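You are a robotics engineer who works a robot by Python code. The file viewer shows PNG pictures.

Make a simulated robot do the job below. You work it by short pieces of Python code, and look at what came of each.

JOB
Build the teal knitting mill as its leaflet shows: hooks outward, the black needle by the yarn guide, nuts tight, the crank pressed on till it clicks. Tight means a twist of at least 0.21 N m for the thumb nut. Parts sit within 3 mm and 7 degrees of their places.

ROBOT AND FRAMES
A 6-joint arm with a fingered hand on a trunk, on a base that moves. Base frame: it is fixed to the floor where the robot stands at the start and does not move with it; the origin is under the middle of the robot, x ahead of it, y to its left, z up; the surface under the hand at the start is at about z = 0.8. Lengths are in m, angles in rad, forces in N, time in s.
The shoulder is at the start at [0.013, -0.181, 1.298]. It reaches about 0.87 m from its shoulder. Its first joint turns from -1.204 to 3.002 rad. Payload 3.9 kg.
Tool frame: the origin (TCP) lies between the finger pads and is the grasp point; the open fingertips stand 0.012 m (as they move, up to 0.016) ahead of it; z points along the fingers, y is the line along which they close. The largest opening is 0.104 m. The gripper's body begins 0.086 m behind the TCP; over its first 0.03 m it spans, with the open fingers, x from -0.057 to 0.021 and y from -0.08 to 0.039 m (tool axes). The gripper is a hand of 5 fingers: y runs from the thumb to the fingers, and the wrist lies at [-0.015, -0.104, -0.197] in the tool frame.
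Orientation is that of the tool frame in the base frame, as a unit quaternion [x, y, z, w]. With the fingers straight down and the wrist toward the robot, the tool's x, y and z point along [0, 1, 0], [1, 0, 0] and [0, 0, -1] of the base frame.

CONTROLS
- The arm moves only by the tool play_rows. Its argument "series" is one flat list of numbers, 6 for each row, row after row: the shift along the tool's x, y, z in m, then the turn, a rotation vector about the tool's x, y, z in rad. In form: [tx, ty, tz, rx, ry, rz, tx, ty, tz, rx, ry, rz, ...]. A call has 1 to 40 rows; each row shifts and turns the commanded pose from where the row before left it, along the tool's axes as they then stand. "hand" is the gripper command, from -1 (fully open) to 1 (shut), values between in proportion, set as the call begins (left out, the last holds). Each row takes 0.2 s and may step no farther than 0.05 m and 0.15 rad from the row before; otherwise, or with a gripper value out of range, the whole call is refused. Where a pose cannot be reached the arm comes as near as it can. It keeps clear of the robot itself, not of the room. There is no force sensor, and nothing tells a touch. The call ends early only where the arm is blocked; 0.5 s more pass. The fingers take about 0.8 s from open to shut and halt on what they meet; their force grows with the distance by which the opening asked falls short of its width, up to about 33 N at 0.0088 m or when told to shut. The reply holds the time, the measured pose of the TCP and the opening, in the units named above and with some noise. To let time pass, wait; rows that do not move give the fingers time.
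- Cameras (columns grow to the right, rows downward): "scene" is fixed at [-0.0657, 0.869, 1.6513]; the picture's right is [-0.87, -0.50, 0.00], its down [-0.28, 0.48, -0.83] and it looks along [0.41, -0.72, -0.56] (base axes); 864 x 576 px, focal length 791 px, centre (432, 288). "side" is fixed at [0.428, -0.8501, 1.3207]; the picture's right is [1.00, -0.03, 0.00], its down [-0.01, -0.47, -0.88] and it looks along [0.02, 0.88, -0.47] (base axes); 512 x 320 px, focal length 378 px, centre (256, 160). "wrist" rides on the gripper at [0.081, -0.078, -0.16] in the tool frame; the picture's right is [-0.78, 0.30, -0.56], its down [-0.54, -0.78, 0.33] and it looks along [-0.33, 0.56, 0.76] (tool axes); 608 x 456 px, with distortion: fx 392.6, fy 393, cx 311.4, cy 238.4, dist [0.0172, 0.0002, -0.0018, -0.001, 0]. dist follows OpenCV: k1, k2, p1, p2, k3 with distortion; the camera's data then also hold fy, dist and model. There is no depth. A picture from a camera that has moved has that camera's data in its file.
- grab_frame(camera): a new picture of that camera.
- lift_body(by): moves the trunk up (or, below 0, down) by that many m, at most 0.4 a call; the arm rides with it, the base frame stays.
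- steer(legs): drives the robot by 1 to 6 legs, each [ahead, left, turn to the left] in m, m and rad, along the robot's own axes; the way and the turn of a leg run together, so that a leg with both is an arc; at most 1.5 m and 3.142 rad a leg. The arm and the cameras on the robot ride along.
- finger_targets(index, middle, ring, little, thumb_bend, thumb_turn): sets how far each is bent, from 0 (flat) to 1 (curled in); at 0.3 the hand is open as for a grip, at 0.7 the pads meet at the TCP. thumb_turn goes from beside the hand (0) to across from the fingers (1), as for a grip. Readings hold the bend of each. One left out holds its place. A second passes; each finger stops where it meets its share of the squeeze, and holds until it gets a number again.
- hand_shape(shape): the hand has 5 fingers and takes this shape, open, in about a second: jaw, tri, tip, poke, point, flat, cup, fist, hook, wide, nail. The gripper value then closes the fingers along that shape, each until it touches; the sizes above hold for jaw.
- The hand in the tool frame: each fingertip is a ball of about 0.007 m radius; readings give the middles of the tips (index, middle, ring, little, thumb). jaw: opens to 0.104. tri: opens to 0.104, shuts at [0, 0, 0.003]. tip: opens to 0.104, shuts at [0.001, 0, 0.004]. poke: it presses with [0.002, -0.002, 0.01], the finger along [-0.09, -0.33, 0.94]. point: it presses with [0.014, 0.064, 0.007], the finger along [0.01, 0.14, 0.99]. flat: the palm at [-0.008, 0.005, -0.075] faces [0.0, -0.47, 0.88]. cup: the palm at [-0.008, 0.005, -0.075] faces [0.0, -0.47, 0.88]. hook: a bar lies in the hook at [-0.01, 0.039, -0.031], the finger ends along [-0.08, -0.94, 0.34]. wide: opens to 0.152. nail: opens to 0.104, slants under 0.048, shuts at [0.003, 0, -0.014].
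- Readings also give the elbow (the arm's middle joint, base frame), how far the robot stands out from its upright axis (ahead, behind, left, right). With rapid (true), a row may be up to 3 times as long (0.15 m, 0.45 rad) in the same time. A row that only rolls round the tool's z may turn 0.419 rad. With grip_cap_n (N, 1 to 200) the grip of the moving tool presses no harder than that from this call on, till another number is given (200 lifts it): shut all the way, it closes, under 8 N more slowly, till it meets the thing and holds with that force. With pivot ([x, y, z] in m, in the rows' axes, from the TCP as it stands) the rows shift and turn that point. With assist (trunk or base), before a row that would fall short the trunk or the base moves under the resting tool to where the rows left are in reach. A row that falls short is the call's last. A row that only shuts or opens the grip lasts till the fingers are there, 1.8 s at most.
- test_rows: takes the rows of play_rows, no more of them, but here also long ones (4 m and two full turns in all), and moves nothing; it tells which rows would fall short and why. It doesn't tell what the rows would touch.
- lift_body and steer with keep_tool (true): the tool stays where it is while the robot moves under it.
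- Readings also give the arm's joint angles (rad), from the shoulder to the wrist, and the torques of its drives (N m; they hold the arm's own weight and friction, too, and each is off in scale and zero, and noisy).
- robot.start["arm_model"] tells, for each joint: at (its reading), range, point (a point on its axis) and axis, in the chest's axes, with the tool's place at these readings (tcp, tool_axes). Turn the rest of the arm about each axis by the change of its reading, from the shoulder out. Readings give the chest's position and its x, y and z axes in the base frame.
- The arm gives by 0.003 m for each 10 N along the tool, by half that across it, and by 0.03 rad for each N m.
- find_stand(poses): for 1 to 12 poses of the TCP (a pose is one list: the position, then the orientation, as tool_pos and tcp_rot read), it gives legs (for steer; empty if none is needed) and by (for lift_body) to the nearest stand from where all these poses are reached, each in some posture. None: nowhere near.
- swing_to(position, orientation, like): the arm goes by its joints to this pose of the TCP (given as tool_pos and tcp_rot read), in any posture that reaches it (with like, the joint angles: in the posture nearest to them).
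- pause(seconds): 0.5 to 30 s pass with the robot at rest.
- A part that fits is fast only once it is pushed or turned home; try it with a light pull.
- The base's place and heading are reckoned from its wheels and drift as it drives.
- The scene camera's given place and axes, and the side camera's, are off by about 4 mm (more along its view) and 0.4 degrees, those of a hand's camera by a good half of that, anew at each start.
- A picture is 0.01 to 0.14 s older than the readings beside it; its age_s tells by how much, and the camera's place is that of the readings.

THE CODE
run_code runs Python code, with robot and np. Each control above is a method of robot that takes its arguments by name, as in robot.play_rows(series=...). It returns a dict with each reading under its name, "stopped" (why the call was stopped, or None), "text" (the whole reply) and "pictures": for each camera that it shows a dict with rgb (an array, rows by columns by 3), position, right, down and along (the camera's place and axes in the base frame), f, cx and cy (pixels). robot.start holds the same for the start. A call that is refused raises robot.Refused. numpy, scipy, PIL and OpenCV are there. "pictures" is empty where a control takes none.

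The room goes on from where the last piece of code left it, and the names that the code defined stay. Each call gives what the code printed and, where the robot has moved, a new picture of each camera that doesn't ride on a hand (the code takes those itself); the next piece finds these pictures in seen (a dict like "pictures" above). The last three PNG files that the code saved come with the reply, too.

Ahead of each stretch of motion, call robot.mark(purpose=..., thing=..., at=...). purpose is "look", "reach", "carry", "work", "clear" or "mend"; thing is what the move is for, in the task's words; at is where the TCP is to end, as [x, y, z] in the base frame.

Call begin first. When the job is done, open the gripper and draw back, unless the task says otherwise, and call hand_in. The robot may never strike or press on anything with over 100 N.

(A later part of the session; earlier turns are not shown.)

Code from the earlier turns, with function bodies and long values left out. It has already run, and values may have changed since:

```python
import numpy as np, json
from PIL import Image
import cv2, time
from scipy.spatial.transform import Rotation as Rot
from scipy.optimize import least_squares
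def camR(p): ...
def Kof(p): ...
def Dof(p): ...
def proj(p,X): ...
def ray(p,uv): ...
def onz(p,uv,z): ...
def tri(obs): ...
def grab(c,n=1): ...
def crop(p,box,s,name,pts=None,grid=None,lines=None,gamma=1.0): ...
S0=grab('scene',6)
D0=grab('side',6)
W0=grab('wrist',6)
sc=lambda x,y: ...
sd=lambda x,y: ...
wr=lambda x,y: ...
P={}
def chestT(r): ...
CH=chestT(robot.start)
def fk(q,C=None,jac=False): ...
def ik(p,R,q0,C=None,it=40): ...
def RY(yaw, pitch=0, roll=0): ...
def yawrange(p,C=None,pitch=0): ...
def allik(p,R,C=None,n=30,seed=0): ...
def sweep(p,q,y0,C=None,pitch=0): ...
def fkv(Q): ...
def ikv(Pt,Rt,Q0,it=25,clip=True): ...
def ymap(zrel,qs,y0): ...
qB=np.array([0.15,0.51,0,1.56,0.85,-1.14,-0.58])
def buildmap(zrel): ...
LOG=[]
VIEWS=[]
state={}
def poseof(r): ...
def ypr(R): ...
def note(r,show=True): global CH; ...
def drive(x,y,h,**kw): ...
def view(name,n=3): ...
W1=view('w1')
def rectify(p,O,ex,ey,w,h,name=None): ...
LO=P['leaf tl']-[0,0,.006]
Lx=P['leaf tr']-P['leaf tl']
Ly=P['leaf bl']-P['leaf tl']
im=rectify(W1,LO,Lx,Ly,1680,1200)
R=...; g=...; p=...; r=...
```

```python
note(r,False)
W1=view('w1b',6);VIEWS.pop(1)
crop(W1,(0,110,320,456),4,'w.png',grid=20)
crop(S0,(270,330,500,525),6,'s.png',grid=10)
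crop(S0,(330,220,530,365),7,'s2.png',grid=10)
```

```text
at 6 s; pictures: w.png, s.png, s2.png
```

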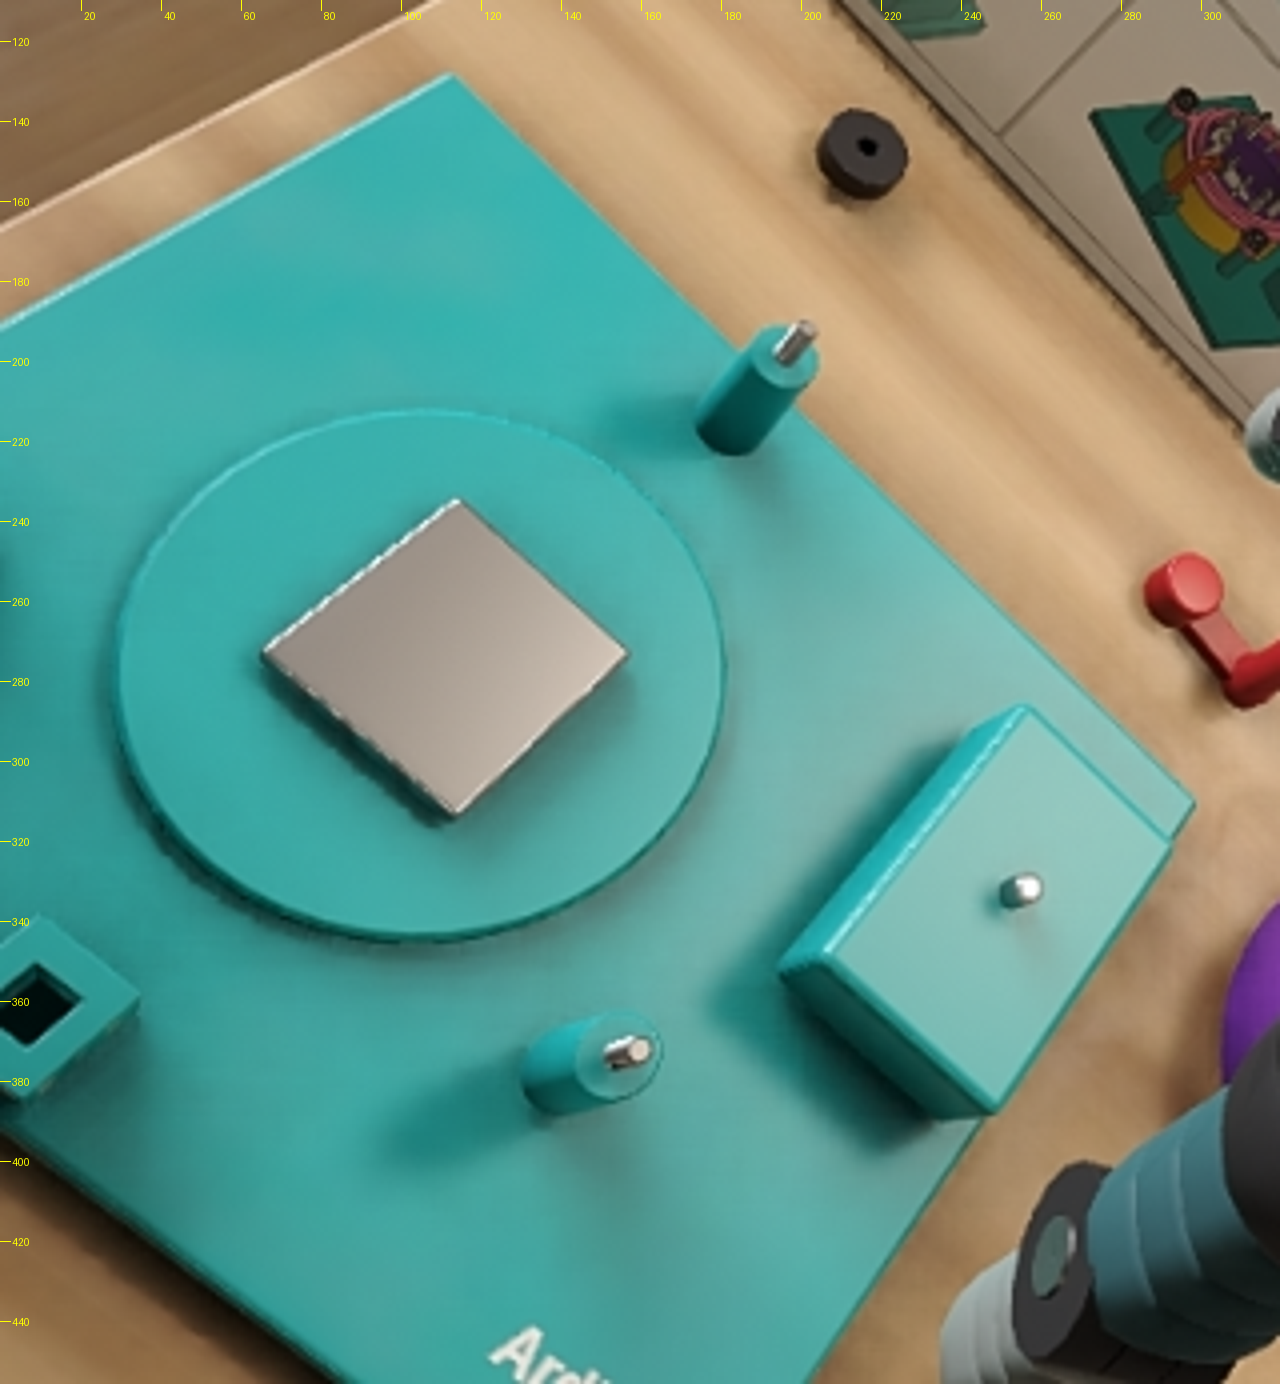

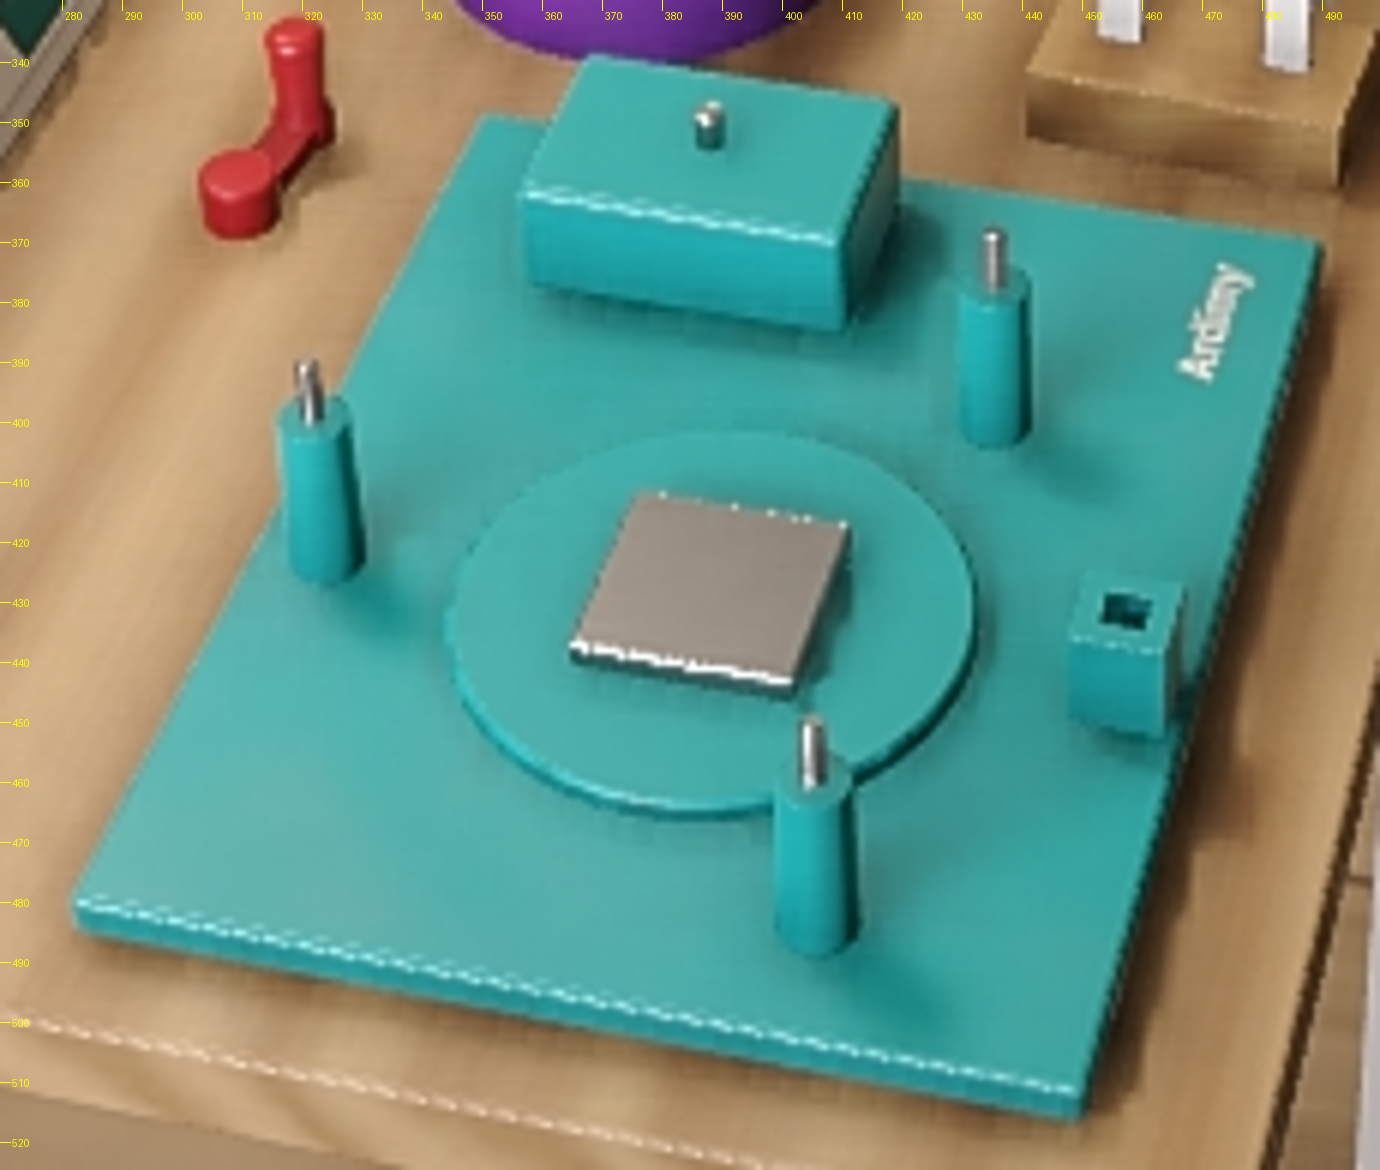

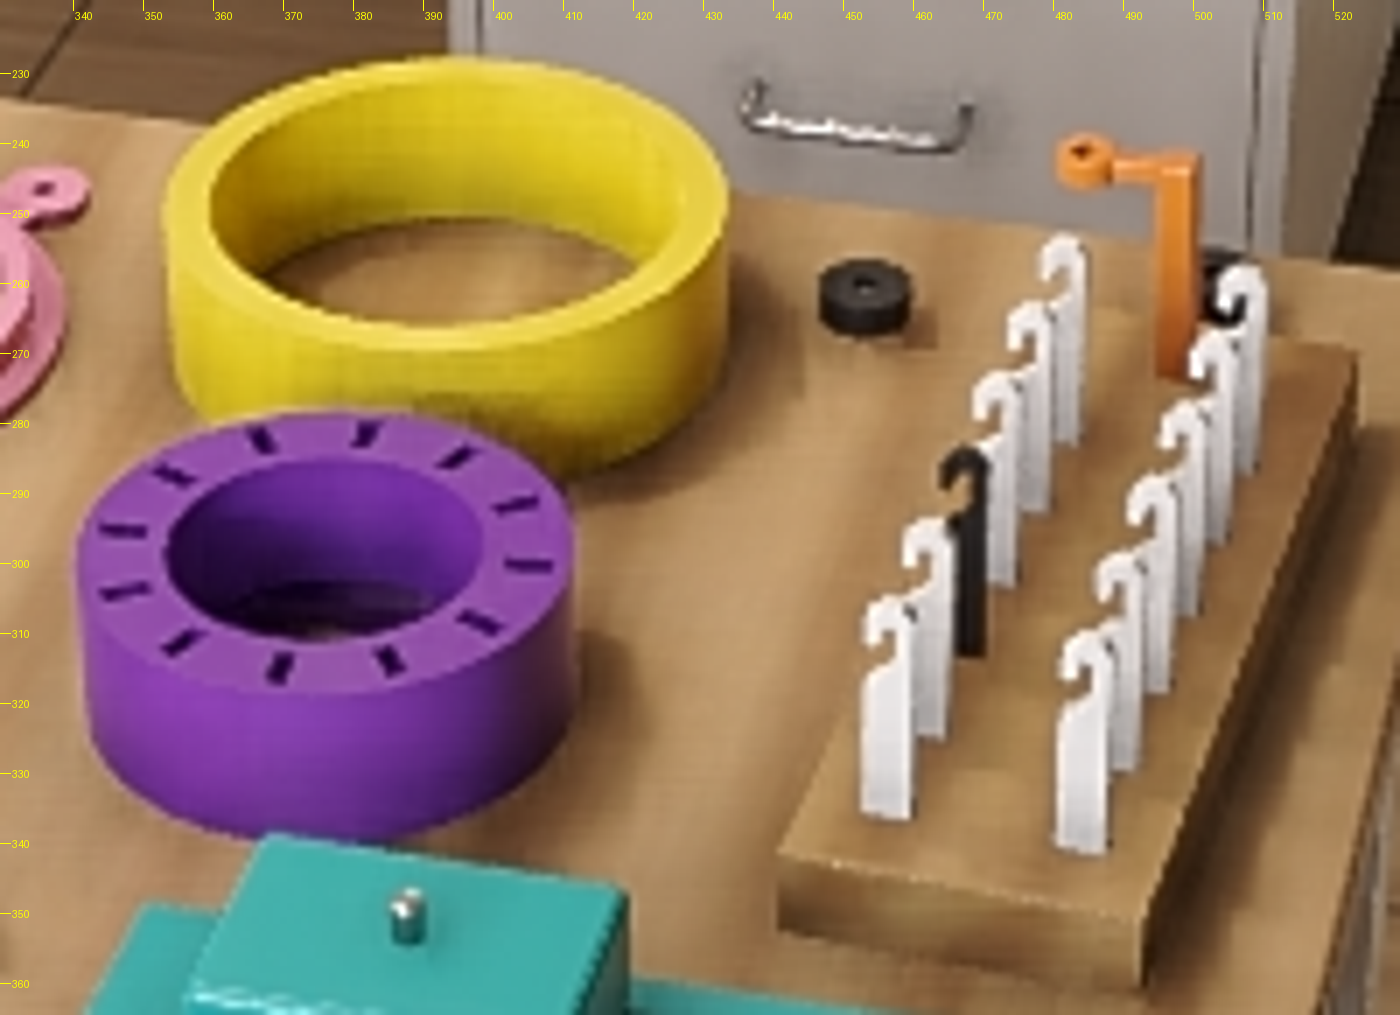

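```python
def cp(x0,y0,s): return lambda x,y:(x0+(x+.5)/s-.5,y0+(y+.5)/s-.5)
w1=cp(0,110,4);s1=cp(270,330,6);s2=cp(330,220,7);w0=cp(0,0,4)
S0['name']='scene';D0['name']='side'
OBS={
'studA':[(S0,s1(306,366)),(D0,sd(415,350)),(W1,w1(805,330))],
'studB':[(S0,s1(811,722)),(D0,sd(193,330))],
'studC':[(S0,s1(994,234)),(D0,sd(247,424)),(W1,w1(638,1049))],
'shaft':[(S0,s1(709,110)),(D0,sd(398,466)),(W1,w1(1027,888))],
'socket':[(S0,s1(1126,610)),(D0,sd(150,428)),(W1,w1(32,1004))],
'sq++':[(S0,s1(570,645)),(W1,w1(458,497))],
'sq+-':[(S0,s1(640,490)),(W1,w1(631,653))],
'sq--':[(S0,s1(851,522)),(W1,w1(456,815))],
'sq-+':[(S0,s1(794,683)),(W1,w1(260,655))],
'pl++':[(S0,s1(72,903)),(W1,w1(452,72))],
'pl+-':[(S0,s1(484,115)),(W1,w1(1197,802))],
'pl--':[(S0,s1(1324,243)),(D0,sd(182,587))],
'pl-+':[(S0,s1(1083,1094)),(D0,sd(104,401))],
'nut1':[(S0,sc(77,872)),(D0,sd(519,393)),(W1,w1(867,147))],
'nut2':[(S0,s2(864,283)),(D0,sd(580,876)),(W0,w0(1095,1016))],
'nut3':[(D0,sd(415,962)),(W0,w0(1143,1332))],
'eye':[(S0,s2(1083,149)),(D0,sd(424,731)),(W0,w0(1075,1131))],
'pinkA':[(S0,sc(301,334)),(D0,sd(828,624)),(W0,w0(734,213))],
'pinkB':[(S0,s2(43,188)),(D0,sd(1017,799)),(W0,w0(1173,448))],
'pinkC':[(D0,sd(1128,659)),(W0,w0(1023,69))],
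'rack--':[(S0,s2(1357,348)),(D0,sd(286,901)),(W0,w0(994,1474))],
'knob':[(S0,s1(294,36)),(D0,sd(597,490)),(W0,w0(97,40)),(W1,(715/2.2-.27,603/2.2-.27))],
'hub':[(S0,s1(237,174)),(W1,w1(1191,585))],
'leaf tr':[(S0,(206.5,166)),(D0,sd(1078,183)),(W1,(1282/2.2-.27,376/2.2-.27))],
'leaf tl':[(S0,(53.5,306)),(D0,sd(710,40))],
}
# slots in W0 / scene / side
sl_w=[(297,441),(369,535),(480,594),(594,606),(679,573),(717,505),(703,421),(643,343),(551,283),(441,258),(345,279),(288,346)]
sl_s=[(390,661),(479,623),(530,565),(517,504),(456,457),(366,434),(260,439),(174,475),(122,529),(125,592),(182,642),(281,667)]
a=onz(W0,[w0(*x) for x in sl_w],0.853);b=onz(S0,[s2(*x) for x in sl_s],0.853)
for i in range(12):
    j=np.argmin(np.linalg.norm((b-b.mean(0))-(a[i]-a.mean(0)),axis=1));OBS['slot%d'%i]=[(W0,w0(*sl_w[i])),(S0,s2(*sl_s[j]))]
def Tof(p,R):
    T=np.eye(4);T[:3,:3]=R;T[:3,3]=p;return T
def dT(x): return Tof(x[:3],cv2.Rodrigues(np.array(x[3:6],float))[0])
def camT(p): return Tof(p['position'],Rot.from_matrix(camR(p).T).as_matrix())
def withT(p,T):
    q=dict(p);q['position']=T[:3,3];q['right'],q['down'],q['along']=T[:3,0],T[:3,1],T[:3,2];return q
def pj(p,T,X):
    c=(np.atleast_2d(X)-T[:3,3])@T[:3,:3];x=c[:,0]/c[:,2];y=c[:,1]/c[:,2]
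    k1,k2,p1,p2,k3=Dof(p);r2=x*x+y*y;f=1+k1*r2+k2*r2*r2
    xd=x*f+2*p1*x*y+p2*(r2+2*x*x);yd=y*f+p1*(r2+2*y*y)+2*p2*x*y
    return np.c_[p['f']*xd+p['cx'],p.get('fy',p['f'])*yd+p['cy']]
def se2(e,c=(0.45,0.0)):
    R=Rot.from_euler('z',e[2]).as_matrix();c=np.r_[c,0];return Tof(c-R@c+np.r_[e[:2],0],R)
names=list(OBS);X0=np.array([tri(OBS[k])[0] for k in names])
def unpack(x):
    he=dT(x[12:18])
    return {'scene':camT(S0)@dT(x[:6]),'side':camT(D0)@dT(x[6:12]),'w0':camT(W0)@dT(x[21:27])@he,'w1b':se2(x[18:21])@camT(W1)@dT(x[27:33])@he}
def res(x):
    Ts=unpack(x);X=dict(zip(names,x[36:].reshape(-1,3)));o=[]
    for k in names:
        for p,uv in OBS[k]:
            o+=list((pj(p,Ts[p['name']],X[k])[0]+(x[33] if p['name']=='scene' else x[34] if p['name']=='side' else x[35])*0-uv)/0.35)
    sg=[.004,.004,.008,.007,.007,.007]*2+[.002]*3+[.004]*3+[.003,.003,.006]+([.0007]*3+[.0012]*3)*2+[1]*3
    o+=list(x[:36]/sg)
    for grp in(['studA','studB','studC'],['sq++','sq+-','sq--','sq-+'],['pl++','pl+-','pl--','pl-+'],['nut1','nut2','nut3'],['pinkA','pinkB','pinkC'],['slot%d'%i for i in range(12)]):
        z=np.array([X[k][2] for k in grp]);o+=list((z-z.mean())/0.0002)
    return np.array(o)
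sol=least_squares(res,np.r_[np.zeros(36),X0.ravel()],loss='soft_l1',x_scale=0.001)
print(sol.cost,sol.x[:33].round(4))
L=dict(zip(names,sol.x[36:].reshape(-1,3)));Ts=unpack(sol.x)
for k in names: print(k,L[k].round(4),[np.round(pj(p,Ts[p['name']],L[k])[0]-uv,1).tolist() for p,uv in OBS[k]])
Sc=withT(S0,Ts['scene']);Dc=withT(D0,Ts['side']);W0c=withT(W0,Ts['w0']);W1c=withT(W1,Ts['w1b'])
sl=np.array([L['slot%d'%i] for i in range(12)]);c=sl.mean(0);print(c,np.linalg.norm(sl-c,axis=1).round(4),(np.degrees(np.arctan2(*(sl-c)[:,1::-1].T))).round(1))
for z in(0.806,0.81,0.815):
    e=onz(W0c,[w0(393,403),w0(373,480),w0(610,475),w0(596,560)],z);print(e.round(4)-c.round(4),np.degrees(np.arctan2(*(e[0]-e[1])[1::-1])),np.degrees(np.arctan2(*(e[2]-e[3])[1::-1])))
```

```text
23.034433781201805 [ 0.0012  0.007   0.0027 -0.0037  0.0024  0.0064 -0.0039  0.0008  0.0017
  0.0008  0.0002 -0.0034  0.0013 -0.0018  0.     -0.0003  0.0012 -0.0031
 -0.0003  0.0011  0.0032  0.0001 -0.      0.0002 -0.      0.0002 -0.0001
  0.0001 -0.0001 -0.0002 -0.     -0.0001 -0.0001]
studA [0.502  0.1985 0.8772] [[0.2, 0.0], [-0.2, 0.2], [0.1, -0.2]]
studB [0.3348 0.2396 0.8773] [[0.1, 0.1], [0.3, 0.3]]
studC [0.382  0.0737 0.8772] [[-0.0, -0.3], [0.4, -0.0], [-0.1, 0.0]]
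shaft [0.4824 0.0491 0.8592] [[-0.0, 0.4], [0.1, -0.8], [0.1, 0.1]]
socket [0.3073 0.1422 0.8415] [[0.1, -0.0], [-0.0, 0.1], [0.0, -0.1]]
sq++ [0.425  0.2047 0.827 ] [[0.0, -0.1], [-0.0, -0.0]]
sq+- [0.4403 0.1517 0.8271] [[-0.5, -0.1], [-0.1, 0.2]]
sq-- [0.3876 0.1367 0.8271] [[-0.3, 0.5], [0.0, 0.2]]
sq-+ [0.3716 0.1887 0.827 ] [[0.2, -0.3], [-0.0, -0.2]]
pl++ [0.4879 0.318  0.8125] [[-0.1, -0.2], [-0.1, -0.0]]
pl+- [0.57   0.0316 0.8125] [[-0.1, -0.3], [-0.2, 0.0]]
pl-- [ 0.3403 -0.0328  0.8126] [[-0.3, 0.0], [-0.6, 0.6]]
pl-+ [0.2589 0.2527 0.8125] [[-0.0, -0.0], [-0.1, 0.0]]
nut1 [0.5929 0.2626 0.8138] [[0.0, 0.4], [0.0, -0.3], [0.1, 0.1]]
nut2 [ 0.5514 -0.2983  0.8137] [[-0.0, -0.4], [-0.0, -0.1], [-0.1, 0.0]]
nut3 [ 0.4687 -0.3521  0.8137] [[-0.0, 0.0], [-0.0, -0.0]]
eye [ 0.476  -0.2807  0.8876] [[0.2, 0.1], [0.2, -0.0], [-0.0, -0.0]]
pinkA [ 0.7427 -0.0703  0.806 ] [[-0.0, 0.1], [-0.1, 0.0], [0.1, -0.0]]
pinkB [ 0.791  -0.2368  0.806 ] [[-0.3, -0.1], [-0.0, -0.1], [0.0, 0.3]]
pinkC [ 0.9106 -0.1117  0.8059] [[-0.1, 0.0], [0.0, -0.0]]
rack-- [ 0.4106 -0.3214  0.8222] [[0.1, 0.1], [-0.1, -0.0], [0.1, -0.1]]
knob [0.6182 0.0519 0.8356] [[-0.0, -0.1], [0.1, 0.1], [-0.2, 0.2], [0.3, -0.1]]
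hub [0.6113 0.0896 0.815 ] [[0.3, 0.3], [0.2, -0.1]]
leaf tr [ 0.8694 -0.0048  1.0652] [[0.1, -0.6], [0.0, 0.0], [-0.2, -0.0]]
leaf tl [0.752  0.3988 1.0652] [[0.1, 0.1], [0.2, -0.2]]
slot0 [ 0.546  -0.0431  0.8455] [[-0.0, 0.0], [-0.0, -0.1]]
slot1 [ 0.5351 -0.0678  0.8455] [[-0.0, -0.2], [0.3, -0.2]]
slot2 [ 0.5379 -0.0945  0.8455] [[-0.1, 0.2], [-0.4, -0.1]]
slot3 [ 0.5541 -0.1162  0.8455] [[-0.0, 0.0], [-0.0, -0.0]]
slot4 [ 0.5786 -0.1273  0.8455] [[0.0, -0.2], [0.3, -0.1]]
slot5 [ 0.6052 -0.1245  0.8455] [[-0.0, 0.1], [-0.1, -0.0]]
slot6 [ 0.6272 -0.1083  0.8455] [[0.1, 0.0], [-0.0, 0.3]]
slot7 [ 0.6374 -0.0839  0.8455] [[0.1, -0.0], [0.0, 0.2]]
slot8 [ 0.635  -0.0573  0.8455] [[0.1, -0.1], [0.1, 0.2]]
slot9 [ 0.619  -0.0353  0.8455] [[0.0, -0.1], [0.1, 0.0]]
slot10 [ 0.5947 -0.0245  0.8455] [[0.0, -0.0], [0.0, 0.0]]
slot11 [ 0.5676 -0.0273  0.8455] [[0.0, 0.0], [-0.1, 0.2]]
[ 0.58649281 -0.07584739  0.8455004 ] [0.052  0.0521 0.0521 0.0518 0.0521 0.0521 0.0521 0.0515 0.052  0.052
 0.052  0.0521] [ 141.1  171.1 -159.  -128.7  -98.7  -69.   -38.6   -8.9   20.9   51.3
   80.9  111.3]
[[ 0.0126  0.0355 -0.0395]
 [-0.0123  0.0258 -0.0395]
 [ 0.0357 -0.0171 -0.0395]
 [ 0.0073 -0.0288 -0.0395]] 21.338685576590006 22.306644223816782
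[[ 0.0098  0.0344 -0.0355]
 [-0.0149  0.0248 -0.0355]
 [ 0.0326 -0.0178 -0.0355]
 [ 0.0045 -0.0293 -0.0355]] 21.338685576589985 22.306644223816846
[[ 0.0063  0.033  -0.0305]
 [-0.0181  0.0235 -0.0305]
 [ 0.0289 -0.0185 -0.0305]
 [ 0.0011 -0.0299 -0.0305]] 21.338685576589956 22.306644223816846
at 6 s; pictures: none, as the robot has not moved
```

```python
from scipy.ndimage import map_coordinates, gaussian_filter1d
def circ(c,r,n=90,a0=0,a1=360):
    a=np.radians(np.linspace(a0,a1,n));return np.c_[c[0]+r*np.cos(a),c[1]+r*np.sin(a),np.full(n,c[2])]
def edges(p,uv,w=3.0,minstr=6):
    t=np.gradient(uv,axis=0);t/=np.linalg.norm(t,axis=1)[:,None]+1e-9;nr=np.c_[-t[:,1],t[:,0]]
    s=np.arange(-w-1,w+1.01,0.25);img=p['rgb'].astype(float)
    pr=0
    for o in(-1,0,1):
        G=uv[:,None,:]+s[None,:,None]*nr[:,None,:]+o*t[:,None,:]
        pr=pr+np.stack([map_coordinates(img[...,c],[G[...,1],G[...,0]],order=1,mode='nearest') for c in range(3)],-1)/3
    g=np.linalg.norm(gaussian_filter1d(pr,2.0,axis=1,order=1),axis=2)*4
    g[:,:4]=0;g[:,-4:]=0;k=g.argmax(1);i=np.arange(len(k));st=g[i,k]
    a,b,c=g[i,k-1],g[i,k],g[i,np.minimum(k+1,len(s)-1)];off=0.5*(a-c)/(a-2*b+c-1e-9)
    h,wd=img.shape[:2]
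    ok=(st>minstr)&(k>4)&(k<len(s)-5)&(uv[:,0]>3)&(uv[:,1]>3)&(uv[:,0]<wd-4)&(uv[:,1]<h-4)
    return uv+nr*(s[k]+0.25*off)[:,None],nr,ok
def efit(fun,x0,ws=(4,2.5,1.5,1.5),prior=None,sig=0.3,minstr=6,verbose=True):
    # fun(x)-> list of (image dict, uv array)
    x=np.array(x0,float)
    for w in ws:
        M=[edges(p,uv,w,minstr) for p,uv in fun(x)]
        def rs(x):
            o=[(((uv-e)*n).sum(1)[ok])/sig for (p,uv),(e,n,ok) in zip(fun(x),M)]
            return np.concatenate(o+([np.array(prior(x))] if prior else []))
        s=least_squares(rs,x,loss='cauchy',x_scale=0.001);x=s.x
    if verbose:print('n',len(s.fun),'med res px',round(float(np.median(np.abs(s.fun)))*sig,3))
    return x
PJ=lambda p,X:pj(p,camT(p),X)
def ringfun(cams): return lambda x:[(p,PJ(p,circ(x[:3],r))) for p in cams for r in x[3:]]
xp=efit(ringfun([Sc,Dc,W0c]),[0.5865,-0.0758,0.8455,0.063,0.040]);print('purple',xp.round(4))
Y,_=tri([(Sc,s2(446,200)),(Dc,sd(760,745)),(W0c,w0(1070,640))]);print(Y)
xy=efit(ringfun([Sc,Dc,W0c]),[Y[0],Y[1],0.845,0.077,0.066],ws=(6,4,2.5,1.5,1.5));print('yellow',xy.round(4))
pc=(L['pinkA']+L['pinkB']+L['pinkC'])/3;print(pc,[np.linalg.norm(L[k]-pc).round(4) for k in('pinkA','pinkB','pinkC')],[np.degrees(np.arctan2(*(L[k]-pc)[1::-1])).round(1) for k in('pinkA','pinkB','pinkC')])
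xk=efit(ringfun([Dc,W0c]),[pc[0],pc[1],0.817,0.070,0.064],ws=(3,2.5,1.5,1.5));print('pink',xk.round(4))
mc=(L['studA']+L['studB']+L['studC'])/3;print(mc,[np.linalg.norm(L[k]-mc).round(4) for k in('studA','studB','studC')],[np.degrees(np.arctan2(*(L[k]-mc)[1::-1])).round(1) for k in('studA','studB','studC')])
xd=efit(ringfun([Sc,W1c]),[mc[0],mc[1],0.818,0.065]);print('disc',xd.round(4))
ln=lambda p:[PJ(p,circ(x[:3],r)) for x in(xp,xy,xk,xd) for r in x[3:]]
crop(W0c,(40,0,340,240),4.5,'w.png',lines=ln(W0c));crop(Sc,(260,220,460,480),5,'s.png',lines=ln(Sc))
```

```text
n 518 med res px 0.119
purple [ 0.5862 -0.0758  0.8458  0.0629  0.0403]
[ 0.65011837 -0.23356554  0.84185676]
n 519 med res px 0.12
yellow [ 0.6498 -0.2345  0.8457  0.0781  0.0657]
[ 0.81476587 -0.13959977  0.80595223] [np.float64(0.1), np.float64(0.1001), np.float64(0.0998)] [np.float64(136.1), np.float64(-103.7), np.float64(16.2)]
n 294 med res px 0.211
pink [ 0.8155 -0.1381  0.813   0.0701  0.0701]
[0.40628644 0.17060543 0.8772552 ] [np.float64(0.0997), np.float64(0.0994), np.float64(0.0999)] [np.float64(16.2), np.float64(136.0), np.float64(-104.1)]
n 179 med res px 0.246
disc [0.4065 0.1715 0.8187 0.0642]
at 6 s; pictures: w.png, s.png
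```

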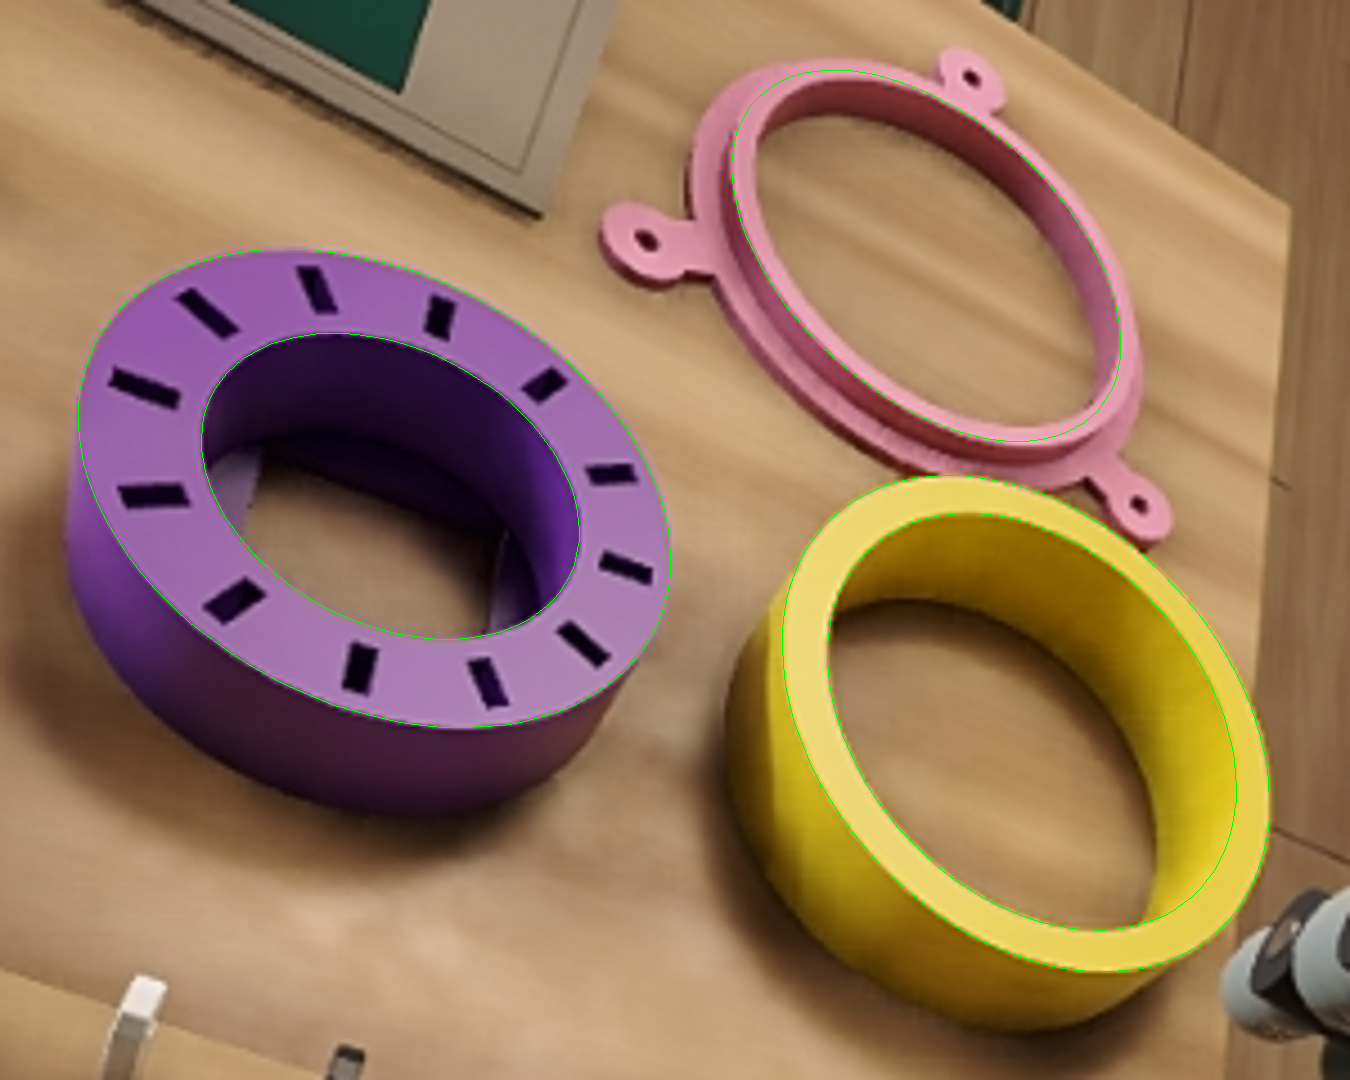

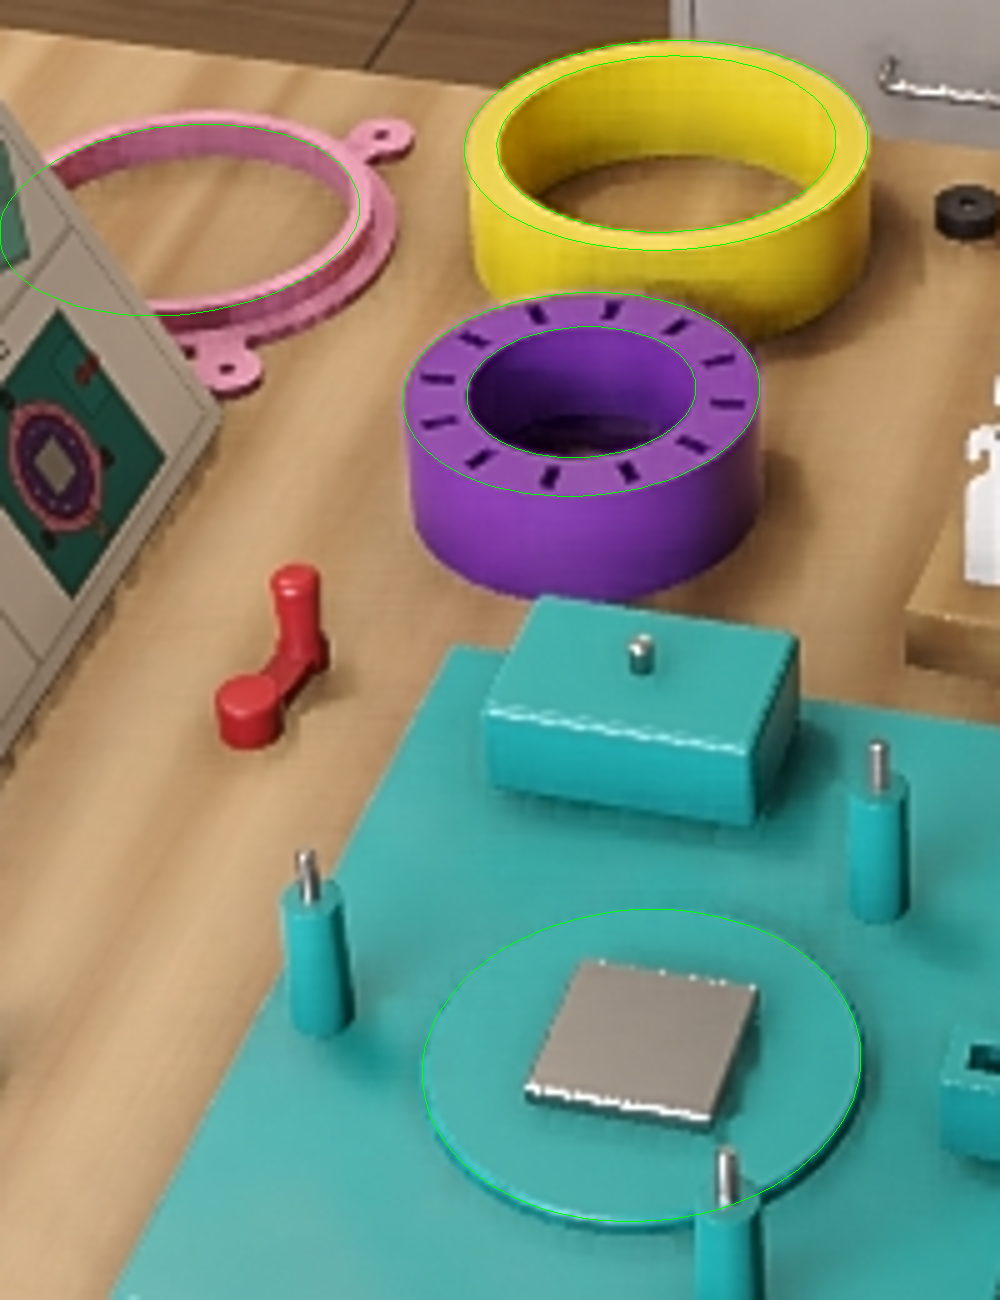

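```python
E={0:np.eye(4),1:se2(sol.x[18:21])}
def w2r(p,R=None):
    Ti=np.linalg.inv(E[state['stand']]);q=Ti[:3,:3]@np.array(p)+Ti[:3,3]
    return q if R is None else (q,Ti[:3,:3]@R)
pa,Ra=w2r([0.565,-0.070,0.99],RY(63))
qa,e=ik(pa,Ra,qB,it=100);print(qa.round(2),e)
q0=np.array(state['r']['joint angles'])
for s in np.linspace(0,1,9):
    T=fk(q0+s*(qa-q0));print(round(s,2),T[:3,3].round(3),T[:3,2].round(2))
for pp,yy in(([0.586,-0.076,0.82],63),([0.4065,0.171,0.90],57.6),([0.4065,0.171,0.835],57.6),([0.4065,0.171,0.96],57.6)):
    q,e=ik(np.array(pp),RY(yy),qa,it=100);print(q.round(2),round(e,4))
```

```text
[ 0.12  1.12  0.    1.76  1.41 -1.16 -0.43] 1.1671161539853197e-05
0.0 [0.404 0.074 1.068] [-0. -0. -1.]
0.12 [0.34  0.153 1.126] [-0.36  0.48 -0.8 ]
0.25 [0.317 0.184 1.243] [-0.6   0.77 -0.22]
0.38 [0.374 0.159 1.364] [-0.43  0.76  0.48]
0.5 [0.5   0.092 1.417] [0.14 0.49 0.86]
0.62 [0.633 0.011 1.365] [0.76 0.14 0.64]
0.75 [ 0.7   -0.051  1.229] [ 0.99 -0.1  -0.04]
0.88 [ 0.671 -0.077  1.08 ] [ 0.67 -0.13 -0.73]
1.0 [ 0.565 -0.071  0.99 ] [-0.  0. -1.]
[ 0.25  0.71  0.    1.28  1.16 -1.14 -0.87] 0.0
[ 0.1  -0.12  0.    2.06  0.18 -1.58 -0.45] 0.0
[ 0.03 -0.1   0.    1.92  0.21 -1.37 -0.49] 0.0
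[ 0.2  -0.14  0.    2.17  0.16 -1.77 -0.42] 0.0
at 6 s; pictures: none, as the robot has not moved
```

```python
def quat(R): return Rot.from_matrix(R).as_quat().tolist()
robot.mark(purpose='reach',thing='purple needle cylinder',at=pa.tolist())
try:
    r=note(robot.swing_to(position=pa.tolist(),orientation=quat(Ra),like=qa.tolist()));print(r['text'])
    state['cmd']=Tof(pa,Ra)
    W2=view('w2',4);crop(W2,(0,0,608,456),2.2,'w.png',grid=50)
except robot.Refused as ex: print('refused',ex)
```

```text
t 13.3 stop None p [ 0.5656 -0.0711  0.9899] ypr [62.93 -0.    0.  ] w 0.1036 q [0.11, 1.129, 0.0, 1.784, 1.4, -1.161, -0.41]
time: 13.3
tool_pos: [0.5656, -0.0711, 0.9899]
tcp_rot: [0.234, 0.972, 0.0, 0.0]
gripper_width: 0.1036
shape: jaw
bend: [0.3, 0.3, 0.3, 0.3, 0.3, 0.97]
fingertips: [[0.0057, 0.0584, 0.0032], [-0.011, 0.0584, 0.0039], [-0.028, 0.0579, 0.0003], [-0.043, 0.0568, -0.0193], [0.0005, -0.0586, 0.0021]]
joint angles: [0.11, 1.129, 0.0, 1.784, 1.4, -1.161, -0.41]
joint torques: [10.78, 13.82, -0.15, 2.87, -0.52, 0.35, 0.08]
elbow: [0.2424, -0.3007, 1.1605]
trunk travel left (down, up): [-0.4, 0.057]
robot x, y, heading: [-0.0468, 0.0872, 0.521]
stands out: [0.532, 0.321, 0.284, 0.557]
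chest position: [-0.0657, 0.0707, 1.2968]
chest axes: [[0.8676, 0.4971, -0.0101], [-0.4971, 0.8677, 0.004], [0.0108, 0.0015, 0.9999]]
at 13 s; pictures: scene, side, w.png
```

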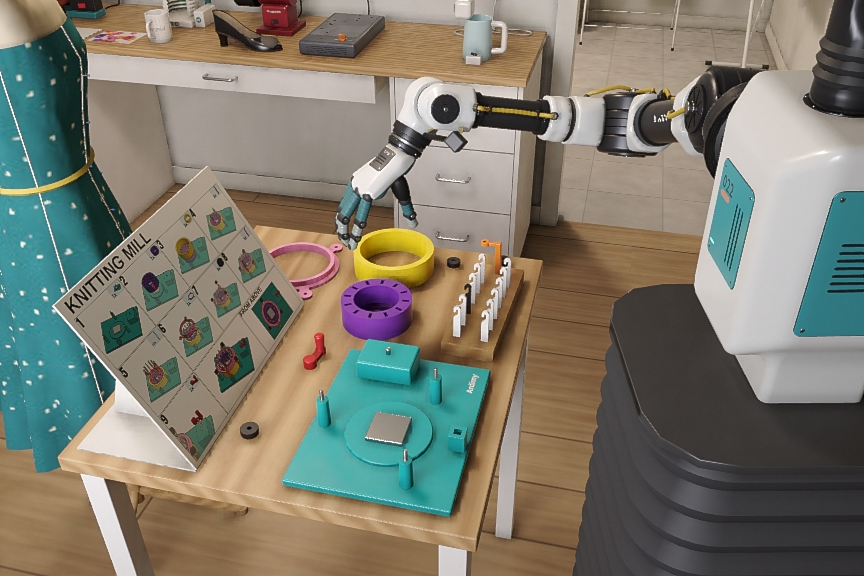

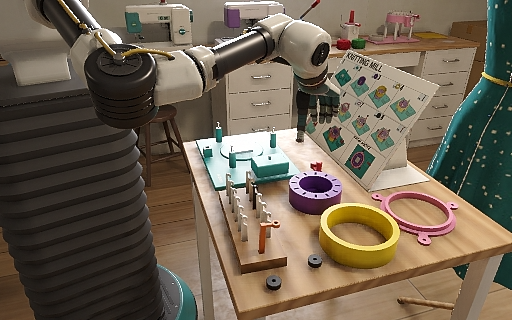

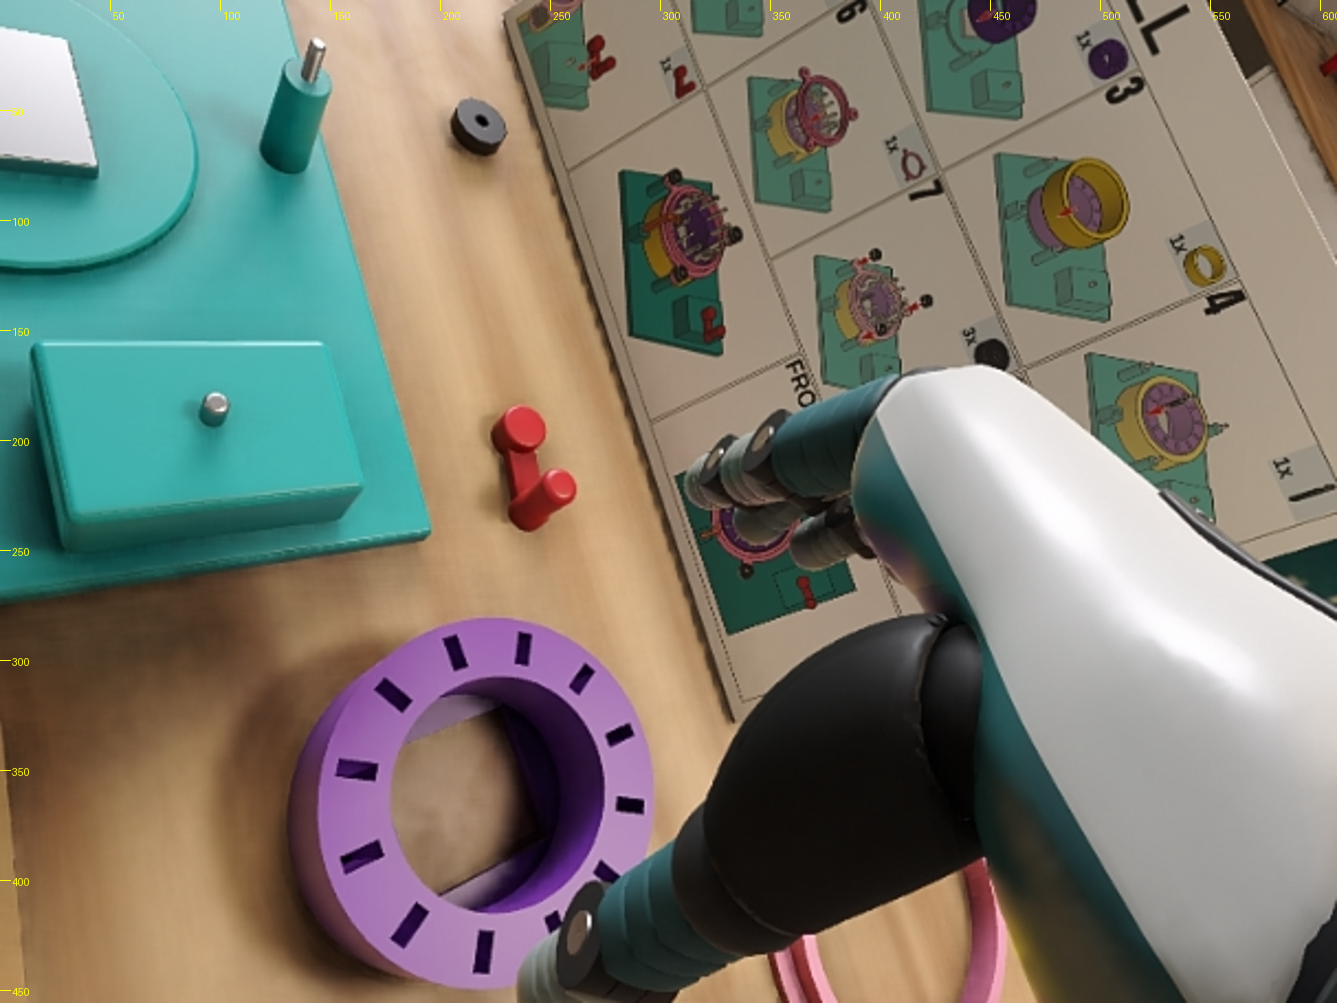

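```python
r=note(robot.hand_shape(shape='wide'));print(r['bend'],r['fingertips'])
W2b=view('w2b',4)
im=rectify(W2b,LO+[-0.006,0.002,0.004],Lx,Ly,1680,1200)
Image.fromarray(np.clip(im*1.3,0,255).astype(np.uint8)).save('leaf.png')
crop(W2b,(0,0,608,456),2.2,'w2.png',grid=50)
crop(W2b,(0,0,320,456),3.5,'w.png',grid=20)
```

```text
t 14.2 stop None p [ 0.5657 -0.0711  0.9901] ypr [62.82  0.08 -0.14] w 0.151 q [0.11, 1.131, 0.0, 1.784, 1.4, -1.159, -0.41]
[0.14, 0.16, 0.16, 0.01, 0.0, 1.0] [[0.0061, 0.0819, -0.014], [-0.0106, 0.0817, -0.014], [-0.0279, 0.0797, -0.0133], [-0.0454, 0.0754, -0.0359], [-0.0012, -0.0829, -0.0138]]
at 14 s; pictures: scene, side, leaf.png, w2.png, w.png
```

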